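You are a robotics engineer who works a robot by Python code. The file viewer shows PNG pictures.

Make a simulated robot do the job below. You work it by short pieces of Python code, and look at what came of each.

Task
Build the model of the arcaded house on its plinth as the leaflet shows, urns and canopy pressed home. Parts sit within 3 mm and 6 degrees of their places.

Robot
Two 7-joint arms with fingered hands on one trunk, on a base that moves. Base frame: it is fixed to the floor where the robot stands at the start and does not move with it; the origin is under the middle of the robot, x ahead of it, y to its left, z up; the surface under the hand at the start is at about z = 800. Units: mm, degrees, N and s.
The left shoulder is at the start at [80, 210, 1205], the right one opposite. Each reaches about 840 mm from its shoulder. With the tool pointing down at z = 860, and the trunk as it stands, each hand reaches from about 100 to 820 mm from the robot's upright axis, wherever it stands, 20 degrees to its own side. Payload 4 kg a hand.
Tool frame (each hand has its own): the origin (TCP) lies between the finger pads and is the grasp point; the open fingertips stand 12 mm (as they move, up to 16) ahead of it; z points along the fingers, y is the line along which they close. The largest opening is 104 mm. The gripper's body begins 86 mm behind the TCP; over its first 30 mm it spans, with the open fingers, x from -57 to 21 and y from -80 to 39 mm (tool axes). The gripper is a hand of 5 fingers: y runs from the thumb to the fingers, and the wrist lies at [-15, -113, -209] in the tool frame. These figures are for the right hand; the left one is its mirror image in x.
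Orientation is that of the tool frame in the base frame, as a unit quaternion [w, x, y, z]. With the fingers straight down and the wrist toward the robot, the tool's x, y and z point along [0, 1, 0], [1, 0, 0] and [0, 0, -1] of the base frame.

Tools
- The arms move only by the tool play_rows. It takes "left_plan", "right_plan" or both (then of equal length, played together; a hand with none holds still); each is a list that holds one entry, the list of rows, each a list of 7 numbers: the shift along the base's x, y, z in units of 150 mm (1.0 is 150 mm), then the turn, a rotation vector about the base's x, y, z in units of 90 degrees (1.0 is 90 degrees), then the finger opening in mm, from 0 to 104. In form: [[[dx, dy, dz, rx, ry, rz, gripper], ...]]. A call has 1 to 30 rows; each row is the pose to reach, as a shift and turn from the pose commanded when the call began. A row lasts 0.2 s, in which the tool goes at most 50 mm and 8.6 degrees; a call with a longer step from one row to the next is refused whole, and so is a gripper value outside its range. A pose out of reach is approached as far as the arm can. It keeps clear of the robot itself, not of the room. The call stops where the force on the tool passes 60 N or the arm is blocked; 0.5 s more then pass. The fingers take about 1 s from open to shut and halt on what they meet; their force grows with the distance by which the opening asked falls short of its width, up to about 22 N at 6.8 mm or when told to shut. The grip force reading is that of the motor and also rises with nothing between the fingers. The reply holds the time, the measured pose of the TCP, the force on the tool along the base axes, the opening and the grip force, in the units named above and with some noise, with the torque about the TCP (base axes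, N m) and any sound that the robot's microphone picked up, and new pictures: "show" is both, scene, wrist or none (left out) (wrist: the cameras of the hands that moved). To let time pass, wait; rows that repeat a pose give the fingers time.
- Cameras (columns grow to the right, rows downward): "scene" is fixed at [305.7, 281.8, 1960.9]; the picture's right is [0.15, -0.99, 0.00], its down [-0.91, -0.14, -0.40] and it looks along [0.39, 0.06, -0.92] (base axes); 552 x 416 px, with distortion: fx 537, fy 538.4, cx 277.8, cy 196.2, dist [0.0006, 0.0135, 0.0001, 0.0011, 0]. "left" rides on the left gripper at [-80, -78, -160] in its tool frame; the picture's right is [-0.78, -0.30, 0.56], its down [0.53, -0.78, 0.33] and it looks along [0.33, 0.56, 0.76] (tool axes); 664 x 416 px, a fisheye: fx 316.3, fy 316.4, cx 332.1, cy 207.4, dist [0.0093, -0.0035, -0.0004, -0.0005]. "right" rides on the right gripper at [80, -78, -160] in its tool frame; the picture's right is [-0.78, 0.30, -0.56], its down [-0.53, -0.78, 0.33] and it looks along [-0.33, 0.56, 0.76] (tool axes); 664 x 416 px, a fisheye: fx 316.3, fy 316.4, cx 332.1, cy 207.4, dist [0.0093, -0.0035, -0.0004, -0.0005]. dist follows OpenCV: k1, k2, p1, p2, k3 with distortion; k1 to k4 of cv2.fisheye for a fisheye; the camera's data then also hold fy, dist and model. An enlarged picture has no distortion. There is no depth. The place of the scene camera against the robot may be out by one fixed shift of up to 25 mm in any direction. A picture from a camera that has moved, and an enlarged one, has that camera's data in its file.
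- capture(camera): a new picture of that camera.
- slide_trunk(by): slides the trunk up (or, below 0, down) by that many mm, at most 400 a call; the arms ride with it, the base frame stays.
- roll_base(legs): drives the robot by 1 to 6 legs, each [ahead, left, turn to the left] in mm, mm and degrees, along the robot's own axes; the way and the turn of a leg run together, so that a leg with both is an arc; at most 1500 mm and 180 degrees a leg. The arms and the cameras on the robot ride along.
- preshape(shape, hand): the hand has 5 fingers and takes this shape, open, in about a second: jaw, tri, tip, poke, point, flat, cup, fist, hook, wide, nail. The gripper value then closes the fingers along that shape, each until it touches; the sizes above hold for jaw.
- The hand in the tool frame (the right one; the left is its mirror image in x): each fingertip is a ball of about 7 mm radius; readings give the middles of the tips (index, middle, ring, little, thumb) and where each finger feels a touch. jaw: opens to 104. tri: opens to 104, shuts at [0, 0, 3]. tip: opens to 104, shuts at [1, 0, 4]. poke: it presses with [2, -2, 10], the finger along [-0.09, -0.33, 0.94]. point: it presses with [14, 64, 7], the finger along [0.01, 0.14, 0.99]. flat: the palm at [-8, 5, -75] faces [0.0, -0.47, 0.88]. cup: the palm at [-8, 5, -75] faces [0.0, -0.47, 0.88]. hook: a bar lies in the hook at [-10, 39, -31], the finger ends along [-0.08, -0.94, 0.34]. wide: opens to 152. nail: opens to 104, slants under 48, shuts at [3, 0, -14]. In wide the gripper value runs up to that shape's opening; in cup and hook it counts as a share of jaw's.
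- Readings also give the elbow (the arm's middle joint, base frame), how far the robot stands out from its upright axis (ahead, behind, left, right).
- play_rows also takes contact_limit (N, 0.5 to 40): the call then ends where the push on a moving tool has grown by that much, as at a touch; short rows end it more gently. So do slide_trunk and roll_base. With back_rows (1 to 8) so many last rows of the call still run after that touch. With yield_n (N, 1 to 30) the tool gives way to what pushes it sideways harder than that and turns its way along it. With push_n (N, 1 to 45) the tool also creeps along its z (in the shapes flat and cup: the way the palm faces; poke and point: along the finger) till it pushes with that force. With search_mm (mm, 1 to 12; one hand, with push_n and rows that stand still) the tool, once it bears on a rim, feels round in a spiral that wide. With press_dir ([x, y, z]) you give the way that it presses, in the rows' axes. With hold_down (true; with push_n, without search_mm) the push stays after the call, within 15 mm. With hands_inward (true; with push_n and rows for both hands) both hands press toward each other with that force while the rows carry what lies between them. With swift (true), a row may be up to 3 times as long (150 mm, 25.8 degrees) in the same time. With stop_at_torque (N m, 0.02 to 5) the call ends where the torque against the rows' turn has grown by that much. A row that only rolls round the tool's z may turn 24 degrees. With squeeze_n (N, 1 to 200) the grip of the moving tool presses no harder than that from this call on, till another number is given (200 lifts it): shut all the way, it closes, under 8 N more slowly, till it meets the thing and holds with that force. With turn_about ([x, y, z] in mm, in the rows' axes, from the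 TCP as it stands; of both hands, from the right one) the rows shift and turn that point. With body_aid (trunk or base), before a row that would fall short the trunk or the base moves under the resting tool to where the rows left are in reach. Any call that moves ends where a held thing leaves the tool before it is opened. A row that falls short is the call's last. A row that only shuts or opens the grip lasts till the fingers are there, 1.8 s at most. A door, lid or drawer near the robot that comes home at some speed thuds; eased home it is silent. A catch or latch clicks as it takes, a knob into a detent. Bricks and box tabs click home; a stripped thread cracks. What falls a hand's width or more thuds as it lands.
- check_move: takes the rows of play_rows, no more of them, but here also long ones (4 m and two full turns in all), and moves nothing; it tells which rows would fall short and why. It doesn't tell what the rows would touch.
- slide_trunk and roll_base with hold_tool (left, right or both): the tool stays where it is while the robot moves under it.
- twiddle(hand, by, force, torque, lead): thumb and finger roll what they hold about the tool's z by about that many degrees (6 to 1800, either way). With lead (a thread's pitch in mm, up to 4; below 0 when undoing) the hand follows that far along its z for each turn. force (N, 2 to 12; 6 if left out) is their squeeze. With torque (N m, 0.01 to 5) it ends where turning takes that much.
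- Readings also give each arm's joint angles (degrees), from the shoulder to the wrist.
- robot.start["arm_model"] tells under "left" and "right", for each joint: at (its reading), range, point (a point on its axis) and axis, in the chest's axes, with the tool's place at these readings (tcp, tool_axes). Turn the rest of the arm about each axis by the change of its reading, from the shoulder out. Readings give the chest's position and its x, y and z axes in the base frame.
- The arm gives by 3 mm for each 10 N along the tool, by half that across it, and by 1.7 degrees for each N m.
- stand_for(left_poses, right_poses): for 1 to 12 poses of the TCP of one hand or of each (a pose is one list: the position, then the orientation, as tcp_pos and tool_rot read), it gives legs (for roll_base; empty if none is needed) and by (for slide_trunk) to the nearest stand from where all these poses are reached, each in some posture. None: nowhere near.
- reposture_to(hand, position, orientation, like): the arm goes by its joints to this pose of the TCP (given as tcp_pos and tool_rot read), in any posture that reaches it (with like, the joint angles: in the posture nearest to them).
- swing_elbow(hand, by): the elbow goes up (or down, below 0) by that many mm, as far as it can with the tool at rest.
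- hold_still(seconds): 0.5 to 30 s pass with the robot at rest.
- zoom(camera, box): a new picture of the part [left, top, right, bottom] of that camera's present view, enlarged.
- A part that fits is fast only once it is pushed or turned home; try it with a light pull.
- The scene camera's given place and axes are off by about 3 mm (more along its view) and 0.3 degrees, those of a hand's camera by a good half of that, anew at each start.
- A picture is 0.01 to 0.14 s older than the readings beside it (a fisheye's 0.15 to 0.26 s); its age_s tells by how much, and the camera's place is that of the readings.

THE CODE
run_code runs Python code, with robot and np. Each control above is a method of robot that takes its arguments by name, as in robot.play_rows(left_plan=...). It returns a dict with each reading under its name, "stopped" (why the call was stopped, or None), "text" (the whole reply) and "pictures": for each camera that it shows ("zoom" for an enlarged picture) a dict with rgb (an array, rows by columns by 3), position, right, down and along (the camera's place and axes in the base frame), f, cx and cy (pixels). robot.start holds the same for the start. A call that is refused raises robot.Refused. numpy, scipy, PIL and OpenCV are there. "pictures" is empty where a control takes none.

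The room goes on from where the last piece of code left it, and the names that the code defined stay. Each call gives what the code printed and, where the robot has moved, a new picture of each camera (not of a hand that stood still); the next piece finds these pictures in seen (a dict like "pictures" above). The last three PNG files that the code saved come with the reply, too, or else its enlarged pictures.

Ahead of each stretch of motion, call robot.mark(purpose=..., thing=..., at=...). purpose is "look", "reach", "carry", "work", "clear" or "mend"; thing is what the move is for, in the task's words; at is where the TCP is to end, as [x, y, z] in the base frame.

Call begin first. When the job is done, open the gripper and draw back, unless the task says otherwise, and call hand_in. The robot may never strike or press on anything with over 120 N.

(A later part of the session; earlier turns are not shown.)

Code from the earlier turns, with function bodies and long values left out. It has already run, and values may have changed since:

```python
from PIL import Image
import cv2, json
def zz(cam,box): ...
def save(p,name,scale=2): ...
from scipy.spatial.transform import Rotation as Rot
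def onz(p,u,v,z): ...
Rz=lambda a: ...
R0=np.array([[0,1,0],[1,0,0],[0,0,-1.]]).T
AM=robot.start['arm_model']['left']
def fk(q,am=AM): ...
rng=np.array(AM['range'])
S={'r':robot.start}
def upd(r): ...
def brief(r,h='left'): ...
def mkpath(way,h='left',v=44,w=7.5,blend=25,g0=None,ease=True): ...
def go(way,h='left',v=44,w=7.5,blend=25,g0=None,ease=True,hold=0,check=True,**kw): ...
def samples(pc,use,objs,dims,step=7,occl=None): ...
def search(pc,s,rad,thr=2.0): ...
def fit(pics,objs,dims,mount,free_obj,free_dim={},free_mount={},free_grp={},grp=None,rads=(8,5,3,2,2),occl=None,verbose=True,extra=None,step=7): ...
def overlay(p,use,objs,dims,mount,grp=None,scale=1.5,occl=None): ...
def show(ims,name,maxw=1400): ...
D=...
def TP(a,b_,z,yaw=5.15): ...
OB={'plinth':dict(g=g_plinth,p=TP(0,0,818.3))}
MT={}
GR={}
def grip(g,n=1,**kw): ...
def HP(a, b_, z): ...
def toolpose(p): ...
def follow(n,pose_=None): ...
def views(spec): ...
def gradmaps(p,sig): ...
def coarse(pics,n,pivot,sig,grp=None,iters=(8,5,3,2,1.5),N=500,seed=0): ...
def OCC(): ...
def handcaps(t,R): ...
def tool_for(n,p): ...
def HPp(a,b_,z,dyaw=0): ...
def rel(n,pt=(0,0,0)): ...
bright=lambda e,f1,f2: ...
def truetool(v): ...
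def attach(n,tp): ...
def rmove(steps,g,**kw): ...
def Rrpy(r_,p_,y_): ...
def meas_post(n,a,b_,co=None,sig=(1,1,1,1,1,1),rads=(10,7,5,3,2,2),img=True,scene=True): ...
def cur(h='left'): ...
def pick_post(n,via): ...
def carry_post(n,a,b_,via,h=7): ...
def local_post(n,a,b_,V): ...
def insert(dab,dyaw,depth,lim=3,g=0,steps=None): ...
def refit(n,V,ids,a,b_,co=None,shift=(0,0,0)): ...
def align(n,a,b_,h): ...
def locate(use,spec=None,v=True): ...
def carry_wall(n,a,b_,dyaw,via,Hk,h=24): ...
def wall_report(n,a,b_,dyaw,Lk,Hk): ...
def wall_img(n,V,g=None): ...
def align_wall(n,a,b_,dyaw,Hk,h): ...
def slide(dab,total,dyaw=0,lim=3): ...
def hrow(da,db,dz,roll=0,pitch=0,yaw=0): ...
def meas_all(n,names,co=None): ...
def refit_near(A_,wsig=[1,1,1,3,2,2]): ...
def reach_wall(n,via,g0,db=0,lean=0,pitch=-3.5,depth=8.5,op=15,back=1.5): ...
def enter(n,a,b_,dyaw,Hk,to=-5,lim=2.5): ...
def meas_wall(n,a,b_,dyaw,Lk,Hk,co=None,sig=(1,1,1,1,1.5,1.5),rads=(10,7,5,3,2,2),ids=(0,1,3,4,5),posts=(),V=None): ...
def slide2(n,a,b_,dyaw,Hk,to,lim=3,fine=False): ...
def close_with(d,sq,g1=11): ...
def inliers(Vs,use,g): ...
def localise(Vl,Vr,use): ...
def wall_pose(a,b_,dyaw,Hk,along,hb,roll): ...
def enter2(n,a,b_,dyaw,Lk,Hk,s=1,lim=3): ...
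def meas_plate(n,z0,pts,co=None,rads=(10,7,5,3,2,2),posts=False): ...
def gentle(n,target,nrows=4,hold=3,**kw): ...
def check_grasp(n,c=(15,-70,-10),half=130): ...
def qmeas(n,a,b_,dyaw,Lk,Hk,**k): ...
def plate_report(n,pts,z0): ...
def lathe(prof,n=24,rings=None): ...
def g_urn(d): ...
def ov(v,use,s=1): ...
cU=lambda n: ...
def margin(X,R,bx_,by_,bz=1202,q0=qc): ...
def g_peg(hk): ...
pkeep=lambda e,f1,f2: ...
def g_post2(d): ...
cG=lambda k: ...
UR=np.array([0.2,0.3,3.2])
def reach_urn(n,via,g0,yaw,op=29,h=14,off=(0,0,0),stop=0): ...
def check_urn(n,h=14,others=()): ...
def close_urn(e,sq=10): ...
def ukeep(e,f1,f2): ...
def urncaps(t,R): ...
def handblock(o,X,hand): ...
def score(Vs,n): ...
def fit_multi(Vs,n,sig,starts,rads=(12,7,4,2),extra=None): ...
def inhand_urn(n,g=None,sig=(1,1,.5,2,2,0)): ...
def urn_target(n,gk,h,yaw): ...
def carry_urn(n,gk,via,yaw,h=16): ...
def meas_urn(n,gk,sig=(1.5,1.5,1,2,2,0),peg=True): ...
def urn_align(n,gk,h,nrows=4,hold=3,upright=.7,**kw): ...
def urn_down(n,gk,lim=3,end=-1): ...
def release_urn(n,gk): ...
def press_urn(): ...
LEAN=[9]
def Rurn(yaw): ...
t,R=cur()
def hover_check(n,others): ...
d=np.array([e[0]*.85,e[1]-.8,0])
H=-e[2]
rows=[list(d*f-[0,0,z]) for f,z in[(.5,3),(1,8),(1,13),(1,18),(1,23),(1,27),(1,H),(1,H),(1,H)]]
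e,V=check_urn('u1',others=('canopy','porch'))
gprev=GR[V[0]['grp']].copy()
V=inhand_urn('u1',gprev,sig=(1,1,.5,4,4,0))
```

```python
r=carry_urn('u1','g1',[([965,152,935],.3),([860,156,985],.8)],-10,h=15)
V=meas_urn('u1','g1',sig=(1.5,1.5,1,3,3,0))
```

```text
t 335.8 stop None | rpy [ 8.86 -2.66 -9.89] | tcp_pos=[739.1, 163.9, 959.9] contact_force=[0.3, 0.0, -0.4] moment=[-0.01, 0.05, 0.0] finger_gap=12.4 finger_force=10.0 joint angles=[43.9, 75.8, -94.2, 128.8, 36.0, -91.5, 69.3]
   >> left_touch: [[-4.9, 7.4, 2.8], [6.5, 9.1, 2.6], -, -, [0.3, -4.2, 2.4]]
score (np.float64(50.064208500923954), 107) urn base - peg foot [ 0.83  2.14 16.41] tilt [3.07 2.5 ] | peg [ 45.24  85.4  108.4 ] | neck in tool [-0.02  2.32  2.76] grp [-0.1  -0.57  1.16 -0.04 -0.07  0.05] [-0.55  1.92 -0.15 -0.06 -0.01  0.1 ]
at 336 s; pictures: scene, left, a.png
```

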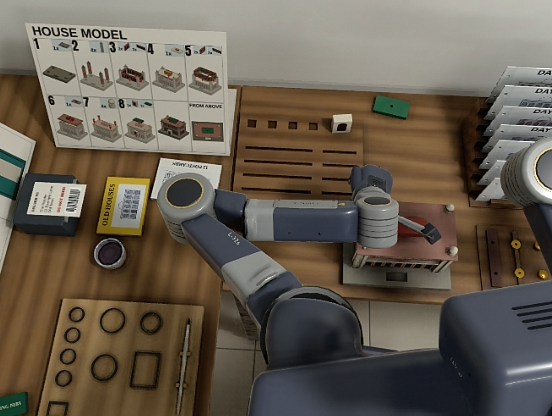

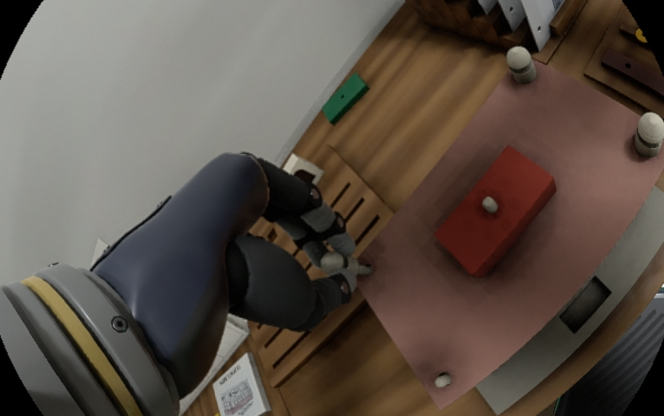

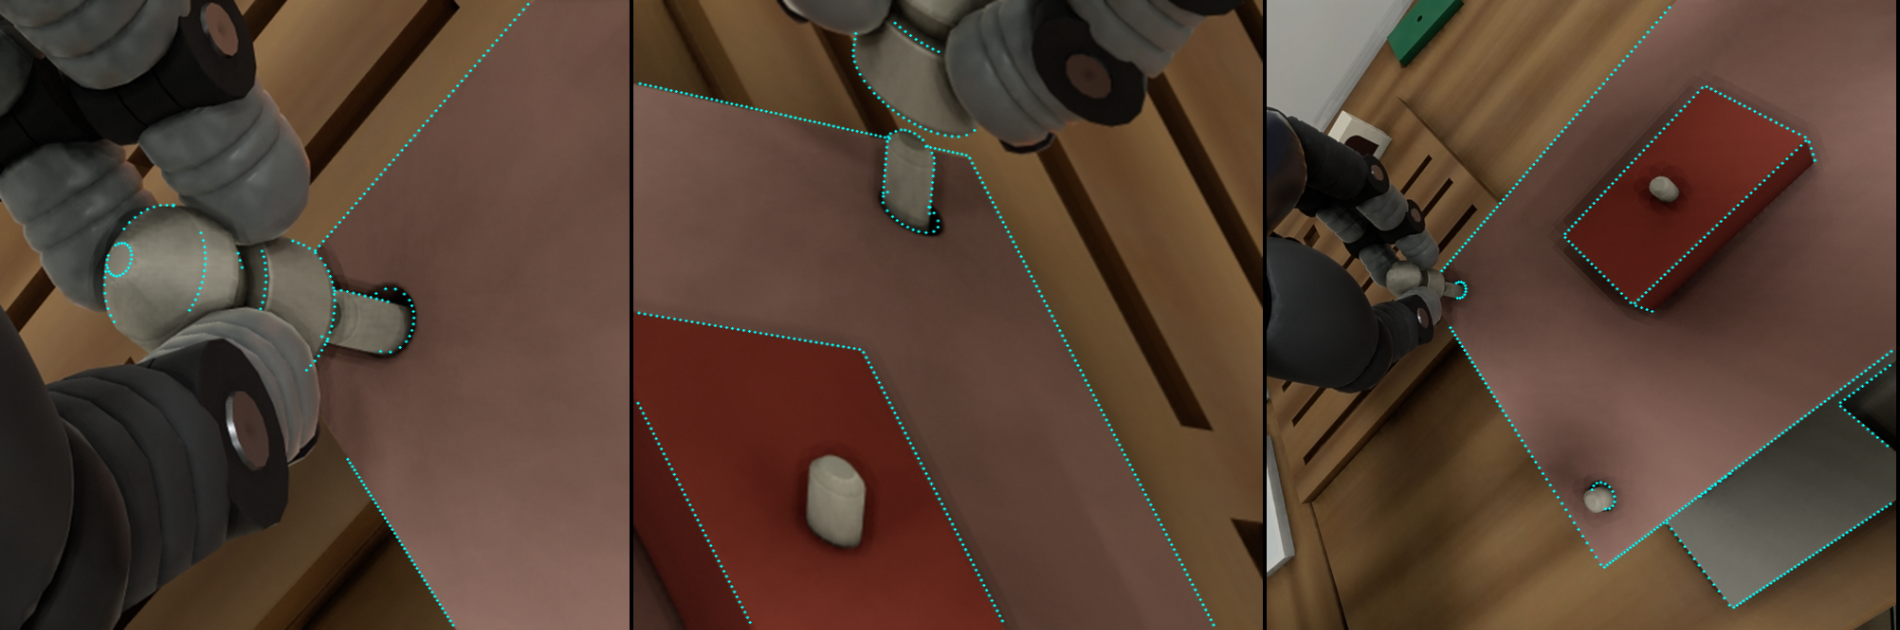

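```python
r=urn_align('u1','g1',12.2,upright=.8)
V=meas_urn('u1','g1',sig=(1.5,1.5,1,3,3,0))
```

```text
corr [-1.39 -1.41 -4.26 -2.5  -1.93  0.  ]
t 337.3 stop None | rpy [ 6.94 -4.95 -9.82] | tcp_pos=[736.3, 162.3, 956.4] contact_force=[-0.2, -0.3, -0.1] moment=[0.0, -0.02, 0.0] finger_gap=12.0 finger_force=10.5 joint angles=[46.6, 74.0, -97.1, 130.6, 31.1, -88.7, 70.7]
   >> left_touch: [[-5.1, 7.5, 2.8], [7.3, 9.4, 2.0], -, -, [-0.6, -3.7, 1.9]]
score (np.float64(50.767326215382845), 120) urn base - peg foot [-0.22  0.49 12.09] tilt [ 2.03 -0.88] | peg [ 45.22  85.31 108.4 ] | neck in tool [-0.21  2.07  2.27] grp [ 0.89 -1.91 -0.03 -0.04 -0.04 -0.02] [-0.55  1.89 -0.18 -0.06  0.    0.1 ]
at 337 s; pictures: scene, left, a.png
```

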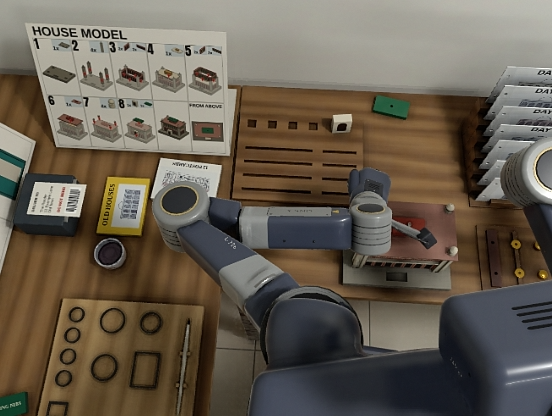

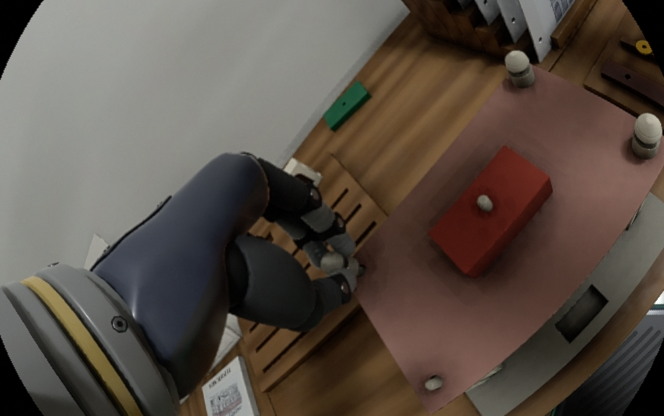

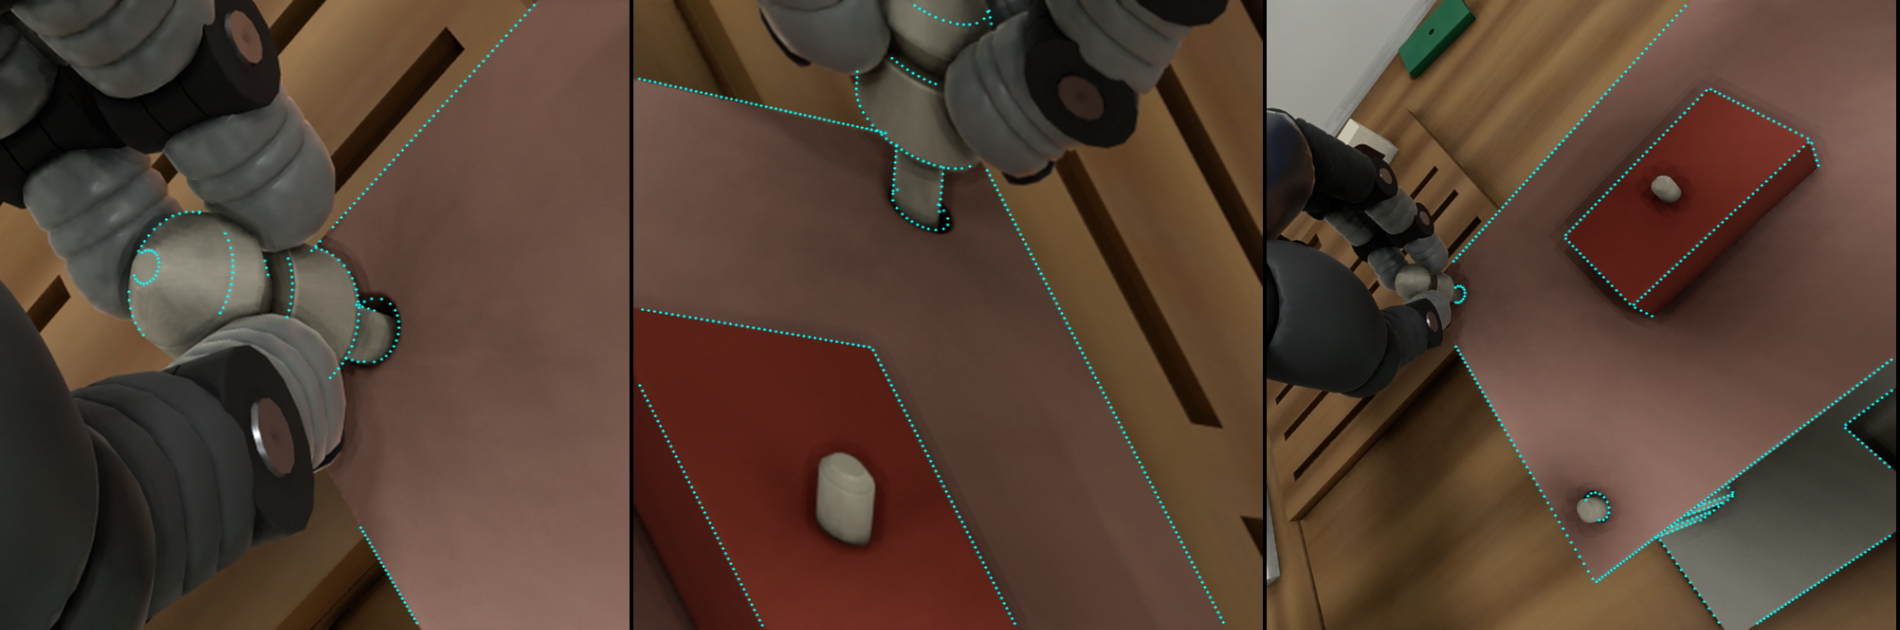

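```python
r=urn_down('u1','g1',end=-2.5)
V=meas_urn('u1','g1',peg=False,sig=(1.5,1.5,1,3,3,0))
```

```text
t 340.8 stop stopped in row 14 (left hand): the force on the tool changed by as much as was asked; the commanded pose now lies on the row's line, as far along as the tool got | rpy [  6.86  -4.86 -10.05] | tcp_pos=[737.3, 162.5, 944.1] contact_force=[-0.1, -0.1, 0.6] moment=[-0.01, 0.02, 0.03] finger_gap=11.3 finger_force=10.7 joint angles=[47.1, 73.4, -99.8, 130.1, 29.0, -87.1, 71.7]
   >> left_touch: [[-6.1, 6.5, 4.8], [6.7, 8.8, 2.4], -, -, [0.1, -4.1, 2.0]]
   >> heard: snap
went down 12.216596511918283
['heard: snap']
score (np.float64(64.06504913725291), 157) urn base - peg foot [-0.1  -0.18  1.13] tilt [ 2.01 -2.11] | peg [ 45.22  85.31 108.4 ] | neck in tool [-0.35  1.73  1.63] grp [-0.19 -1.32  0.61  0.01 -0.07  0.08] [-0.68  2.01  0.37 -0.06 -0.02  0.13]
at 341 s; pictures: scene, left, a.png
```

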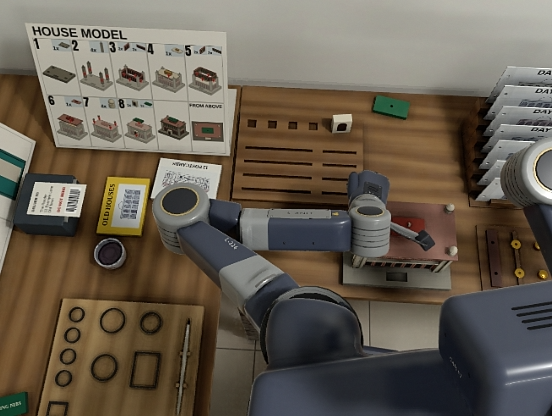

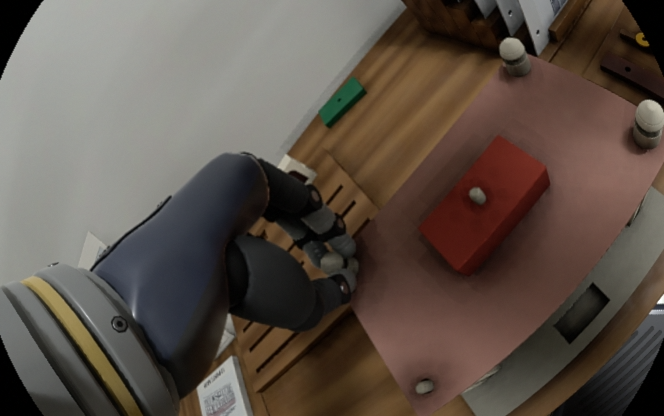

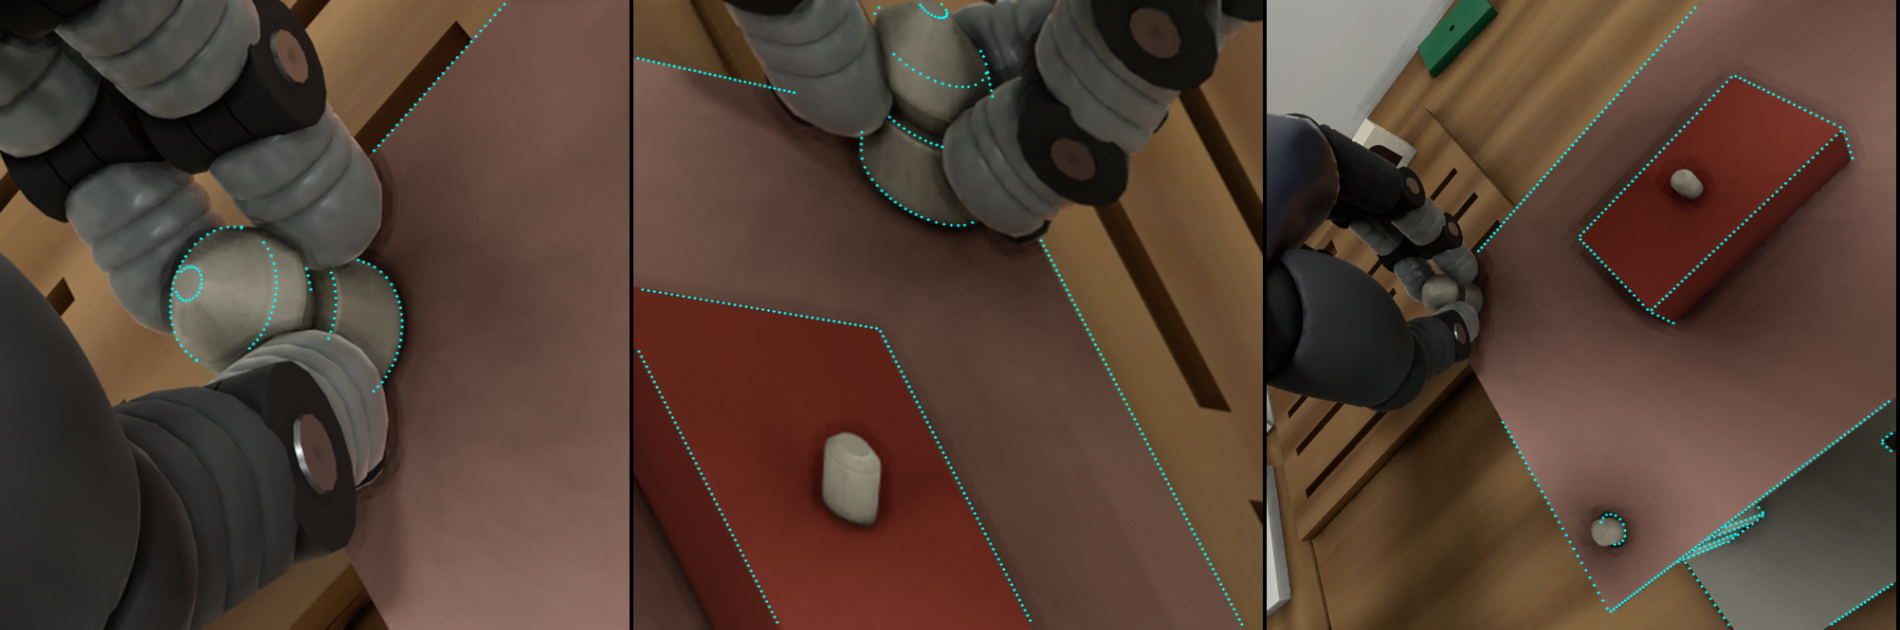

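```python
r=press_urn()
r=rmove([(0,0,2),(0,0,4)],0)
release_urn('u1','g1')
LEAN[0]=0
print(cur(),cur('right'))
def chk(h,way,**k):
    rows=mkpath(way,h,**k); t=robot.check_move(**{h+'_plan':[rows]})['text']; print(h,len(rows),t[:400]); return rows
t,R=cur()
for X,yw,pt in(((520,560,1080),110,-25),((450,600,1080),125,-25),((560,560,1100),90,-30)):
    Rl=Rz(yw)@Rrpy(0,pt,0); q,e_,m=margin(X,Rl,328.8,39.5,q0=np.array([60,40,-30,90,0,-80,-20.])); print(X,yw,np.round(q),round(e_,1),m.min())
    chk('left',[(t+[0,0,45],R,29),(np.array([700,330,1060.]),Rz(25)@Rrpy(0,-12,0),29),(np.array(X,float),Rl,29)],g0=29)
```

```text
t 341.8 stop None | rpy [ 6.79 -5.11 -9.9 ] | tcp_pos=[736.1, 161.8, 943.6] contact_force=[-0.9, -1.1, 7.8] moment=[-0.04, 0.05, 0.01] finger_gap=12.0 finger_force=13.7 joint angles=[47.1, 73.0, -100.3, 129.9, 28.2, -86.9, 71.8]
   >> left_touch: [[-4.9, 8.1, 4.9], [5.8, 9.1, 0.2], -, -, [-0.2, -4.1, 3.1]]
t 342.4 stop None | rpy [ 6.78 -4.95 -9.89] | tcp_pos=[737.2, 161.9, 943.7] contact_force=[-0.1, -0.5, 1.2] moment=[-0.03, 0.0, 0.02] finger_gap=12.0 finger_force=13.7 joint angles=[46.9, 73.2, -99.8, 130.0, 28.8, -87.3, 71.7]
   >> left_touch: [[-5.0, 8.7, 3.8], [7.2, 8.6, 0.5], -, -, [-0.5, -3.6, 2.3]]
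t 343.9 stop None | rpy [ 6.94 -4.94 -9.89] | tcp_pos=[737.1, 162.1, 943.6] contact_force=[0.2, 0.7, 0.6] moment=[-0.01, -0.01, 0.01] finger_gap=27.6 finger_force=0.1 joint angles=[46.9, 73.1, -99.9, 130.0, 28.7, -87.3, 71.8]
   tips [-8.7, 21.1, 3.5] [0.4, -21.9, 3.2]
(array([736.73, 161.42, 943.28]), array([[ 0.16,  0.98,  0.11],
       [ 0.98, -0.17,  0.1 ],
       [ 0.12,  0.09, -0.99]])) (array([ 706.5, -251.4, 1060.7]), array([[-0.64,  0.76,  0.  ],
       [ 0.76,  0.64,  0.01],
       [ 0.  ,  0.  , -1.  ]]))
(520, 560, 1080) 110 [ 11.  33.  31. 132. -72. -97.  13.] 0.0 15.039672631536774
left 20 left hand would fall short: row 8, 9, 10, 11, 12, 13, 14, 15, 16, 17, 18, 19, 20 (row 8: the arm would meet the robot's body; short by 16.0 mm and 4.0 degrees; another posture of the arm reaches the last pose; with body_aid the robot looks for a place from which the rows are in reach)
left fingertips at the last pose, as now bent (base frame): [[521.0, 583.0, 1086.0], [504.0, 578.0, 1086.0], [506.
(450, 600, 1080) 125 [ 29.  35.  27. 127. -70. -97.  17.] 0.0 18.315685258378863
left 22 left hand would fall short: row 8, 9, 10, 11, 12, 13, 14, 15, 16, 17, 18, 19, 20, 21, 22 (row 8: the arm would meet the robot's body; short by 20.0 mm and 5.0 degrees; another posture of the arm reaches the last pose; with body_aid the robot looks for a place from which the rows are in reach)
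left fingertips at the last pose, as now bent (base frame): [[445.0, 623.0, 1086.0], [430.0, 613.0, 1086.0
(560, 560, 1100) 90 [ 21.  29.  20. 138. -52. -97.   5.] 0.0 8.733994227300713
left 17 left hand would fall short: row 8, 9, 10, 11, 12, 13, 14, 15, 16, 17 (row 8: the arm would meet the robot's body; short by 26.0 mm and 6.0 degrees; another posture of the arm reaches the last pose; with body_aid the robot looks for a place from which the rows are in reach)
left fingertips at the last pose, as now bent (base frame): [[569.0, 581.0, 1108.0], [551.0, 582.0, 1108.0], [535.0, 528.0, 11
at 344 s; pictures: scene, left
```

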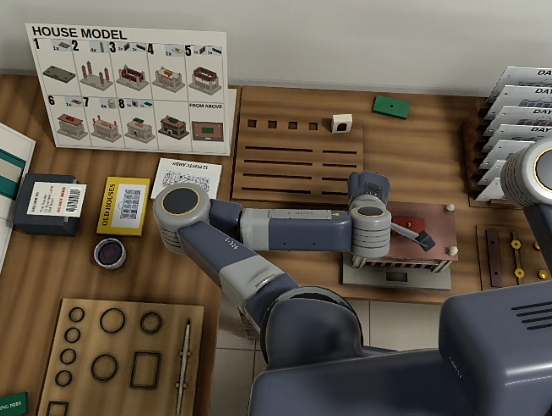

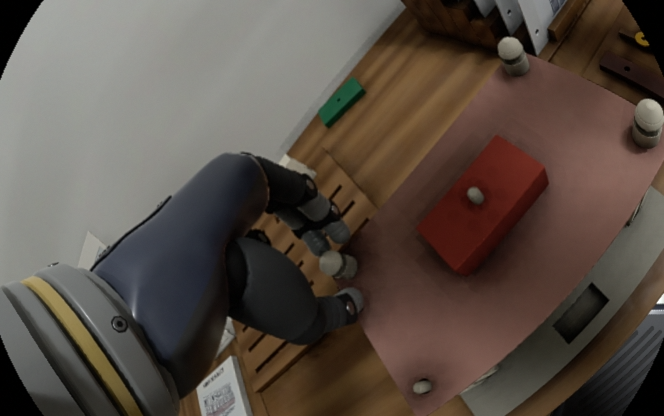

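```python
T_=[zz('scene',b)['rgb'] for b in([0,60,125,155],[0,150,125,245],[0,240,125,335],[0,322,125,416],[110,150,235,245],[110,240,235,335],[110,322,235,416],[150,60,275,155])]
Image.fromarray(np.concatenate([np.concatenate([t_[:410,:550] for t_ in T_[:4:2]]+[t_[:410,:550] for t_ in T_[1:4:2]][:1],1),np.concatenate([T_[3][:410,:550],T_[6][:410,:550],T_[7][:410,:550]],1)],0)).save('a.png')
z1=zz('right',[60,0,330,140]); z2=zz('right',[150,0,300,60])
show([z1['rgb'],z2['rgb']],'b.png',1900)
```

```text
at 344 s; pictures: a.png, b.png
```

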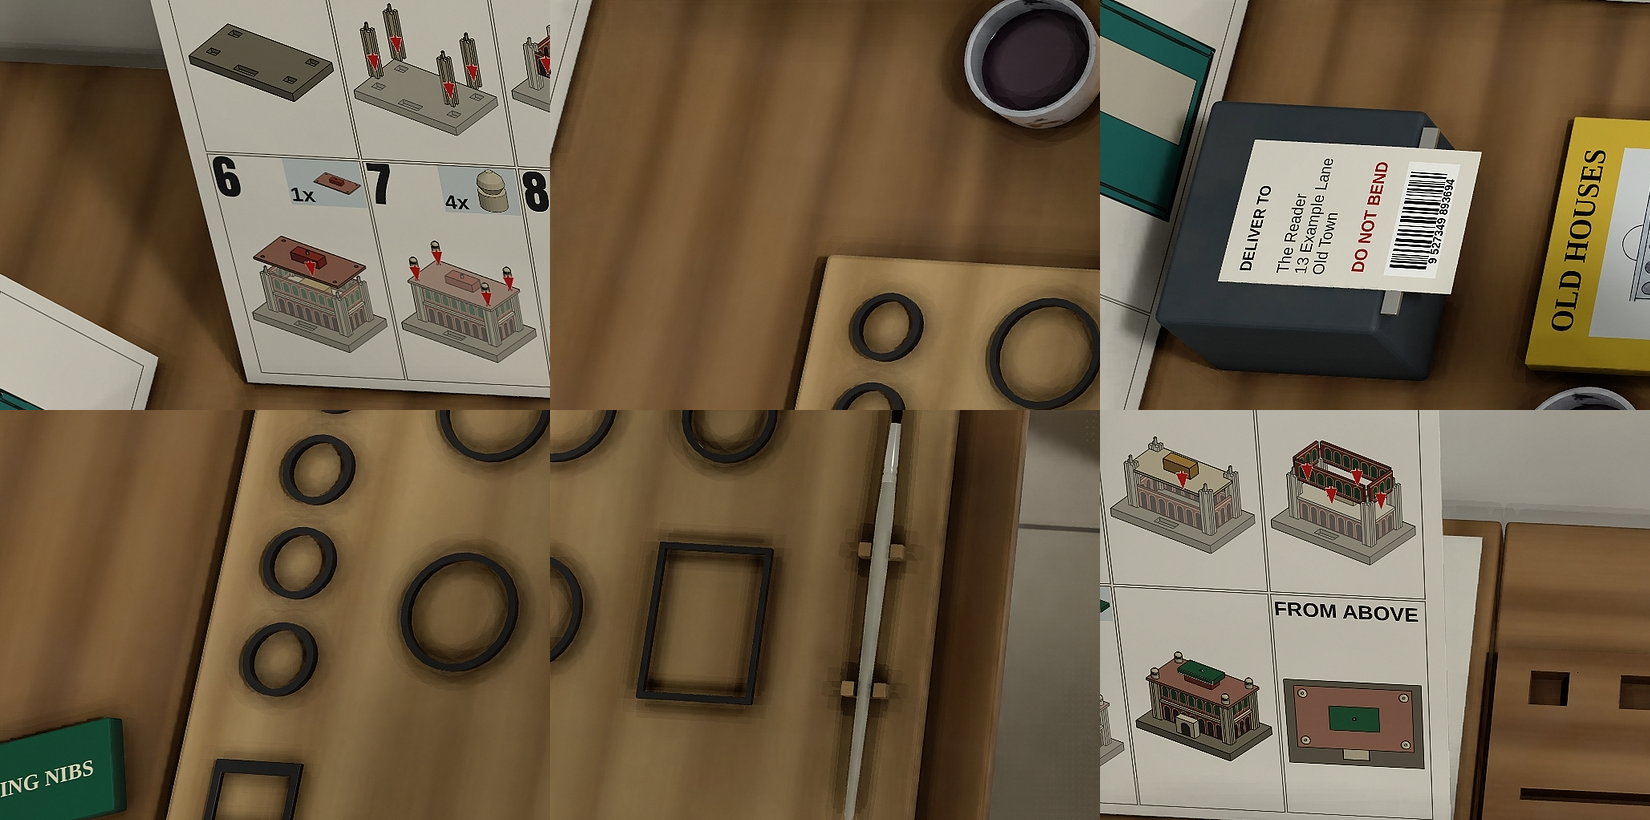

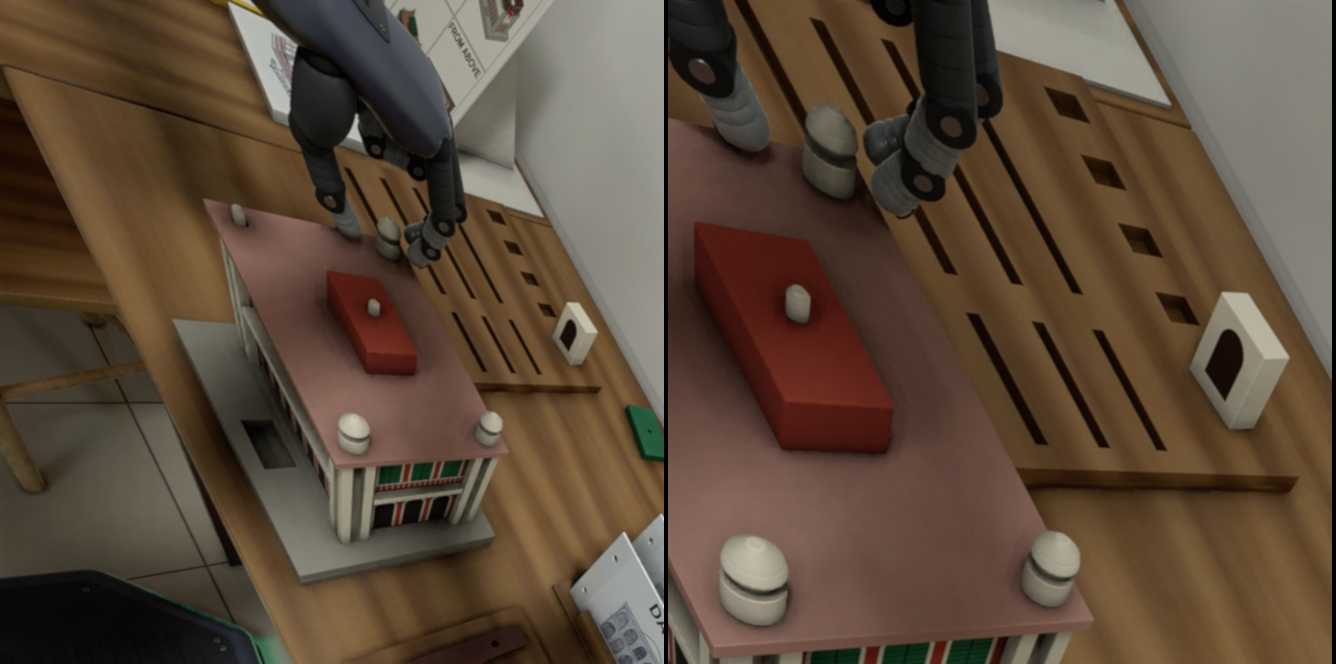

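```python
from matplotlib.path import Path as _P
MASK=_P([(90,268),(140,215),(225,153),(262,153),(312,180),(350,230),(365,300),(330,345),(290,345),(240,315),(215,365),(180,400),(175,420),(-5,420),(-5,280)])
def cover(t,R,h,X):
    s=1 if h=='left' else -1
    c=t+R@[-80*s,-78,-160]; rt=R@[-.78,-.30*s,.56*s]; dn=R@[.53*s,-.78,.33]; al=R@[.33*s,.56,.76]
    d=X-c; x,y,z=d@rt,d@dn,d@al; rr=np.hypot(x,y); th=np.arctan2(rr,z); u=332+316*th*x/rr; v=207+316*th*y/rr
    ok=(u>0)&(u<664)&(v>0)&(v<416); uu=u if h=='left' else 664-u
    return ok&~MASK.contains_points(np.c_[uu,v]),c
def grid(xs,ys,z): return np.array([(x,y,z) for x in xs for y in ys],float)
TA=grid(np.linspace(-500,250,7),np.linspace(430,1000,5),800); TB=grid(np.linspace(-400,1000,8),np.linspace(-1900,-1300,4),800)
TC=np.r_[grid(np.linspace(-1400,-400,4),np.linspace(-1400,900,8),800),grid(np.linspace(-1200,0,4),np.linspace(-1200,400,6),0)]
TD=grid(np.linspace(850,1080,3),np.linspace(-650,-400,4),800)
AR=robot.start['arm_model']['right']; rngR=np.array(AR['range']); C0_=np.array(S['r']['chest position'])
rs=np.random.default_rng(0)
def sample(h,q0,am,rg,score_,N=6000):
    out=[]
    for i in range(N):
        q=np.clip(q0+rs.normal(0,45,7),rg[:,0]+10,rg[:,1]-10); t,R,pts=fk(q,am); t=t+C0_
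        if t[2]<1080 or np.hypot(*(t-C0_)[:2])<480 or min(p_[2] for p_ in pts[3:])+C0_[2]<1050 or (t[1]-C0_[1])*(1 if h=='left' else -1)<250: continue
        sc,c=score_(t,R)
        if c[2]<1250: continue
        out.append((sc-np.linalg.norm(q-q0)/900,q,t,R,sc))
    out.sort(key=lambda o:-o[0]); return out
def sL(t,R):
    a,c=cover(t,R,'left',TA); b,_=cover(t,R,'left',TC); return a.mean()+.5*b.mean(),c
def sR(t,R):
    a,c=cover(t,R,'right',TB); b,_=cover(t,R,'right',TC); d,_=cover(t,R,'right',TD); return a.mean()+.6*b.mean()+.2*d.mean(),c
qL=np.array(S['r']['left_joint angles']); qR=np.array(S['r']['right_joint angles'])
oL=sample('left',qL,AM,rng,sL,9000); oR=sample('right',qR,AR,rngR,sR,9000)
for o in oL[:4]+oR[:4]: print(round(o[0],2),round(o[4],2),np.round(o[1]),np.round(o[2]),np.round(Rot.from_matrix(o[3]@R0.T).as_euler('xyz',degrees=True)))
```

```text
Traceback (most recent call last):
  File "code169", line 1, in <module>
    from matplotlib.path import Path as _P
ModuleNotFoundError: No module named 'matplotlib'
at 344 s; pictures: none, as the robot has not moved
```

```python
MASK=np.zeros((417,665),np.uint8); cv2.fillPoly(MASK,[np.array([(90,268),(140,215),(225,153),(262,153),(312,180),(350,230),(365,300),(330,345),(290,345),(240,315),(215,365),(180,400),(175,420),(-5,420),(-5,280)],np.int32)],1)
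def cover(t,R,h,X):
    s=1 if h=='left' else -1
    c=t+R@[-80*s,-78,-160]; rt=R@[-.78,-.30*s,.56*s]; dn=R@[.53*s,-.78,.33]; al=R@[.33*s,.56,.76]
    d=X-c; x,y,z=d@rt,d@dn,d@al; rr=np.hypot(x,y); th=np.arctan2(rr,z); u=332+316*th*x/rr; v=207+316*th*y/rr
    ok=(u>0)&(u<664)&(v>0)&(v<416); uu=u if h=='left' else 664-u
    return ok&(MASK[np.clip(v,0,416).astype(int),np.clip(uu,0,664).astype(int)]==0),c
def grid(xs,ys,z): return np.array([(x,y,z) for x in xs for y in ys],float)
TA=grid(np.linspace(-500,250,7),np.linspace(430,1000,5),800); TB=grid(np.linspace(-400,1000,8),np.linspace(-1900,-1300,4),800)
TC=np.r_[grid(np.linspace(-1400,-400,4),np.linspace(-1400,900,8),800),grid(np.linspace(-1200,0,4),np.linspace(-1200,400,6),0)]
TD=grid(np.linspace(850,1080,3),np.linspace(-650,-400,4),800)
AR=robot.start['arm_model']['right']; rngR=np.array(AR['range']); C0_=np.array(S['r']['chest position'])
rs=np.random.default_rng(0)
def sample(h,q0,am,rg,score_,N=6000):
    out=[]
    for i in range(N):
        q=np.clip(q0+rs.normal(0,45,7),rg[:,0]+10,rg[:,1]-10); t,R,pts=fk(q,am); t=t+C0_
        if t[2]<1080 or np.hypot(*(t-C0_)[:2])<480 or min(p_[2] for p_ in pts[3:])+C0_[2]<1050 or (t[1]-C0_[1])*(1 if h=='left' else -1)<250: continue
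        sc,c=score_(t,R)
        if c[2]<1250: continue
        out.append((sc-np.linalg.norm(q-q0)/900,q,t,R,sc))
    out.sort(key=lambda o:-o[0]); return out
def sL(t,R):
    a,c=cover(t,R,'left',TA); b,_=cover(t,R,'left',TC); return a.mean()+.5*b.mean(),c
def sR(t,R):
    a,c=cover(t,R,'right',TB); b,_=cover(t,R,'right',TC); d,_=cover(t,R,'right',TD); return a.mean()+.6*b.mean()+.2*d.mean(),c
qL=np.array(S['r']['left_joint angles']); qR=np.array(S['r']['right_joint angles'])
oL=sample('left',qL,AM,rng,sL,9000); oR=sample('right',qR,AR,rngR,sR,9000)
for o in oL[:5]+oR[:5]: print(round(o[0],2),round(o[4],2),np.round(o[1]),np.round(o[2]),np.round(Rot.from_matrix(o[3]@R0.T).as_euler('xyz',degrees=True)))
```

```text
0.96 1.1 [  48.  101.  -92.   30.   36. -105.  139.] [ 809.  744. 1179.] [-43.  -8. 159.]
0.95 1.09 [  94.  106.  -83.   65.   45. -105.  162.] [ 548.  833. 1221.] [-55.  12. 179.]
0.93 1.07 [  90.  114.  -74.  110.   82. -105.  162.] [ 710.  514. 1152.] [-33.  15. 129.]
0.87 1.02 [  97.  114. -112.   50.   90.  -88.  141.] [ 493.  847. 1117.] [-27.  15. 180.]
0.8 0.93 [ 97. 109. -81. 105.  67. -95. 162.] [ 699.  616. 1140.] [-42.  14. 135.]
1.25 1.36 [ -41.  114.   90.   69. -154. -105. -162.] [ 758. -289. 1201.] [ 51.  36. 155.]
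1.23 1.31 [ -29.  114.   57.   82. -128. -105. -124.] [ 662. -368. 1266.] [-17.  57.  37.]
1.23 1.34 [  -3.  114.   67.   67. -144.  -93. -162.] [ 612. -538. 1318.] [ 60.  65. 127.]
1.21 1.29 [ -33.  114.   63.   78. -132. -105. -104.] [ 689. -331. 1251.] [-19.  57.  26.]
1.2 1.3 [ -10.  109.   43.   83. -143. -105. -162.] [ 519. -429. 1350.] [42. 74. 91.]
at 344 s; pictures: none, as the robot has not moved
```

```python
tr,Rr_=cur('right')
for X,ro,pt,yw in(((430,-720,1170),0,-30,-120),((380,-720,1170),0,-35,-135),((480,-700,1170),0,-30,-105),((400,-720,1170),15,-30,-130),((400,-720,1170),-15,-30,-130)):
    Rl=Rz(yw)@Rrpy(ro,pt,0); X=np.array(X,float)
    print(X,ro,pt,yw,[round(cover(X,Rl,'right',T)[0].mean(),2) for T in(TB,TC,TD)])
    rows=chk('right',[(np.array([680,-480,1110.]),Rz(-35)@Rrpy(0,-15,0),104),(X,Rl,104)],g0=104,blend=60,v=48,w=8.2)
```

```text
[ 430. -720. 1170.] 0 -30 -120 [np.float64(0.91), np.float64(0.16), np.float64(0.0)]
right 22 every row is in reach
right fingertips at the last pose, as now bent (base frame): [[409.0, -766.0, 1197.0], [394.0, -759.0, 1196.0], [380.0, -749.0, 1200.0], [373.0, -732.0, 1215.0], [455.0, -675.0, 1139.0]]
[ 380. -720. 1170.] 0 -35 -135 [np.float64(0.69), np.float64(0.25), np.float64(0.0)]
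right 24 every row is in reach
right fingertips at the last pose, as now bent (base frame): [[350.0, -758.0, 1201.0], [337.0, -747.0, 1201.0], [326.0, -733.0, 1204.0], [324.0, -714.0, 1218.0], [413.0, -685.0, 1135.0]]
[ 480. -700. 1170.] 0 -30 -105 [np.float64(0.78), np.float64(0.09), np.float64(0.0)]
right 20 every row is in reach
right fingertips at the last pose, as now bent (base frame): [[472.0, -750.0, 1197.0], [456.0, -747.0, 1196.0], [440.0, -741.0, 1200.0], [428.0, -726.0, 1215.0], [493.0, -650.0, 1139.0]]
[ 400. -720. 1170.] 15 -30 -130 [np.float64(0.88), np.float64(0.12), np.float64(0.0)]
right 23 every row is in reach
right fingertips at the last pose, as now bent (base frame): [[372.0, -762.0, 1198.0], [358.0, -754.0, 1194.0], [344.0, -743.0, 1193.0], [335.0, -724.0, 1205.0], [433.0, -681.0, 1139.0]]
[ 400. -720. 1170.] -15 -30 -130 [np.float64(0.62), np.float64(0.41), np.float64(0.0)]
right 24 every row is in reach
right fingertips at the last pose, as now bent (base frame): [[370.0, -762.0, 1195.0], [358.0, -751.0, 1199.0], [349.0, -738.0, 1206.0], [350.0, -722.0, 1224.0], [432.0, -680.0, 1139.0]]
at 344 s; pictures: scene
```

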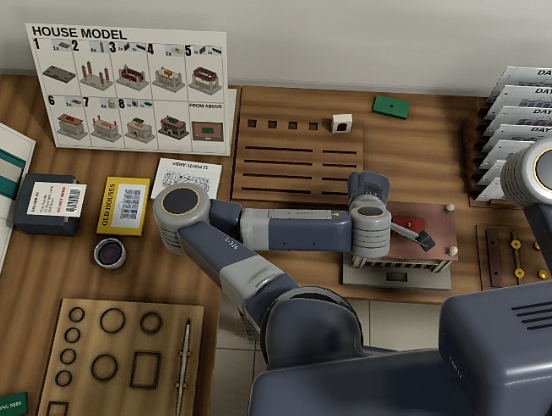

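```python
robot.mark(purpose='look',thing='fourth urn',at=[690,-470,1130])
rowsR=mkpath([(np.array([690,-470,1130.]),Rz(-25)@Rrpy(0,-8,0),104)],'right',g0=104,v=48,w=8.2); rowsR+= [rowsR[-1]]*2
N=len(rowsR); fs=(1-np.cos(np.pi*np.minimum(1,np.arange(1,N+1)/6)))/2
rowsL=[[0,0,62*f/150,0,0,0,29] for f in fs]
print(robot.check_move(left_plan=[rowsL],right_plan=[rowsR])['text'][:200])
r=upd(robot.play_rows(left_plan=[rowsL],right_plan=[rowsR])); brief(r); brief(r,'right')
pr=robot.capture(camera='right')['pictures']['right']; save(pr,'a.png',2.2)
```

```text
every row is in reach
left fingertips at the last pose, as now bent (base frame): [[756.0, 150.0, 1003.0], [760.0, 168.0, 1005.0], [729.0, 182.0, 1065.0], [728.0, 193.0, 1072.0], [715.0, 166.0, 1001.0
t 347.2 stop None | rpy [ 6.94 -4.94 -9.89] | tcp_pos=[736.8, 161.9, 1006.2] contact_force=[-0.9, 0.7, 0.3] moment=[-0.05, 0.02, 0.0] finger_gap=27.6 finger_force=0.1 joint angles=[44.3, 79.4, -84.9, 131.6, 42.9, -94.4, 68.5]
t 347.2 stop None | rpy [ -0.07  -7.98 -24.88] | tcp_pos=[690.7, -469.0, 1131.0] contact_force=[0.0, 0.0, 0.3] moment=[0.0, 0.02, -0.01] finger_gap=103.7 finger_force=0.1 joint angles=[1.3, 110.4, 76.9, 109.2, -68.5, -92.6, -85.7]
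at 347 s; pictures: scene, right, left, a.png
```

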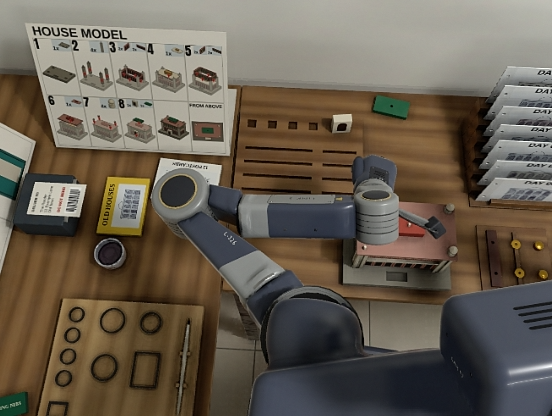

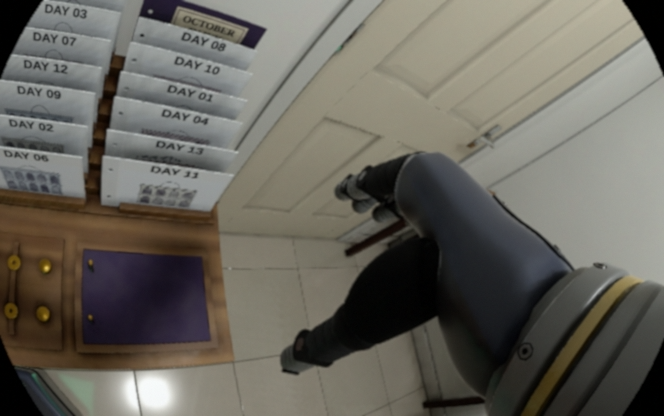

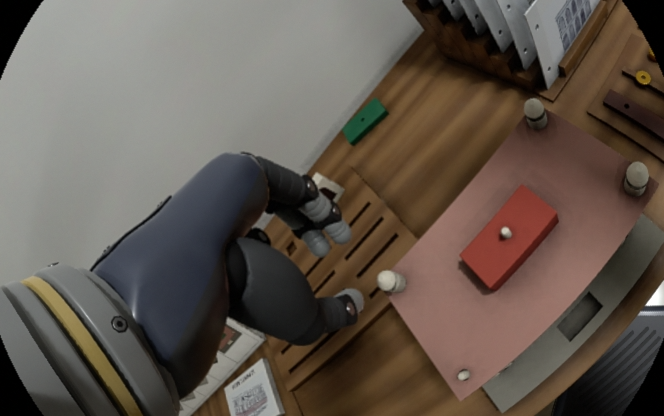

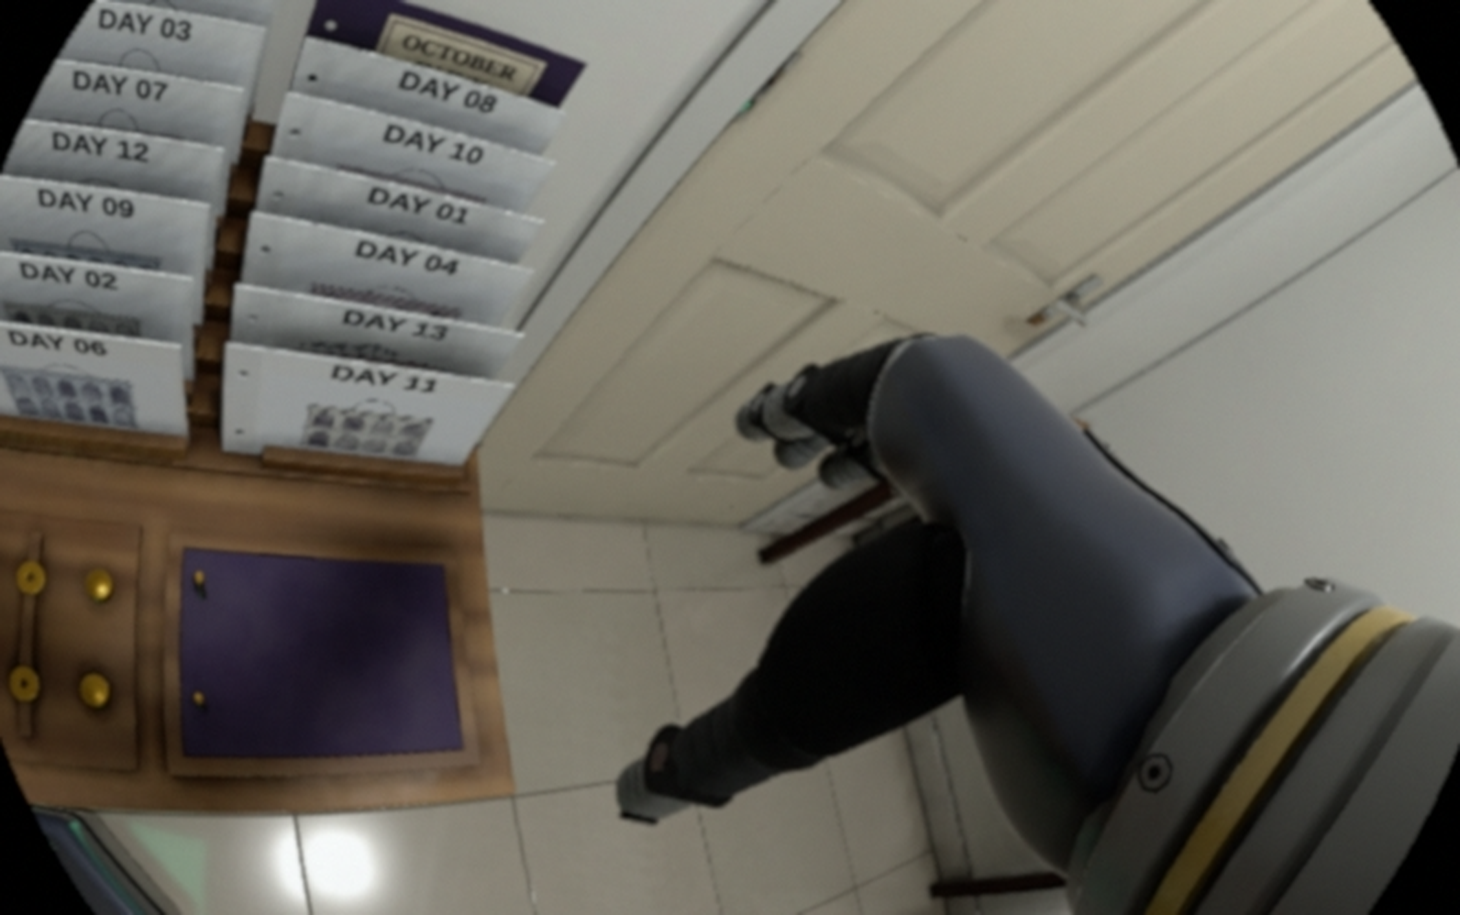

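```python
z1=zz('right',[210,215,440,416]); z2=zz('right',[60,20,200,230])
show([z1['rgb'],z2['rgb']],'b.png',1400)
for u,v in((347,255),(424,404)): print(onz(pr,u,v,0))
robot.mark(purpose='look',thing='fourth urn',at=[430,-720,1180])
r=go([(np.array([430,-720,1180.]),Rz(-120)@Rrpy(0,-30,0),104)],h='right',g0=104,v=48,w=8.2,hold=2)
pr=robot.capture(camera='right')['pictures']['right']; save(pr,'a.png',2.2)
```

```text
[ 1196.63 -1510.18     0.  ]
[  415.03 -1879.26     0.  ]
t 350.7 stop None | rpy [  -0.12  -30.03 -119.97] | tcp_pos=[430.5, -719.0, 1178.1] contact_force=[-0.1, 0.9, 0.6] moment=[0.01, -0.02, 0.04] finger_gap=103.7 finger_force=0.1 joint angles=[29.8, 91.2, 70.6, 90.6, -90.5, -42.3, -1.0]
at 351 s; pictures: scene, right, b.png, a.png
```

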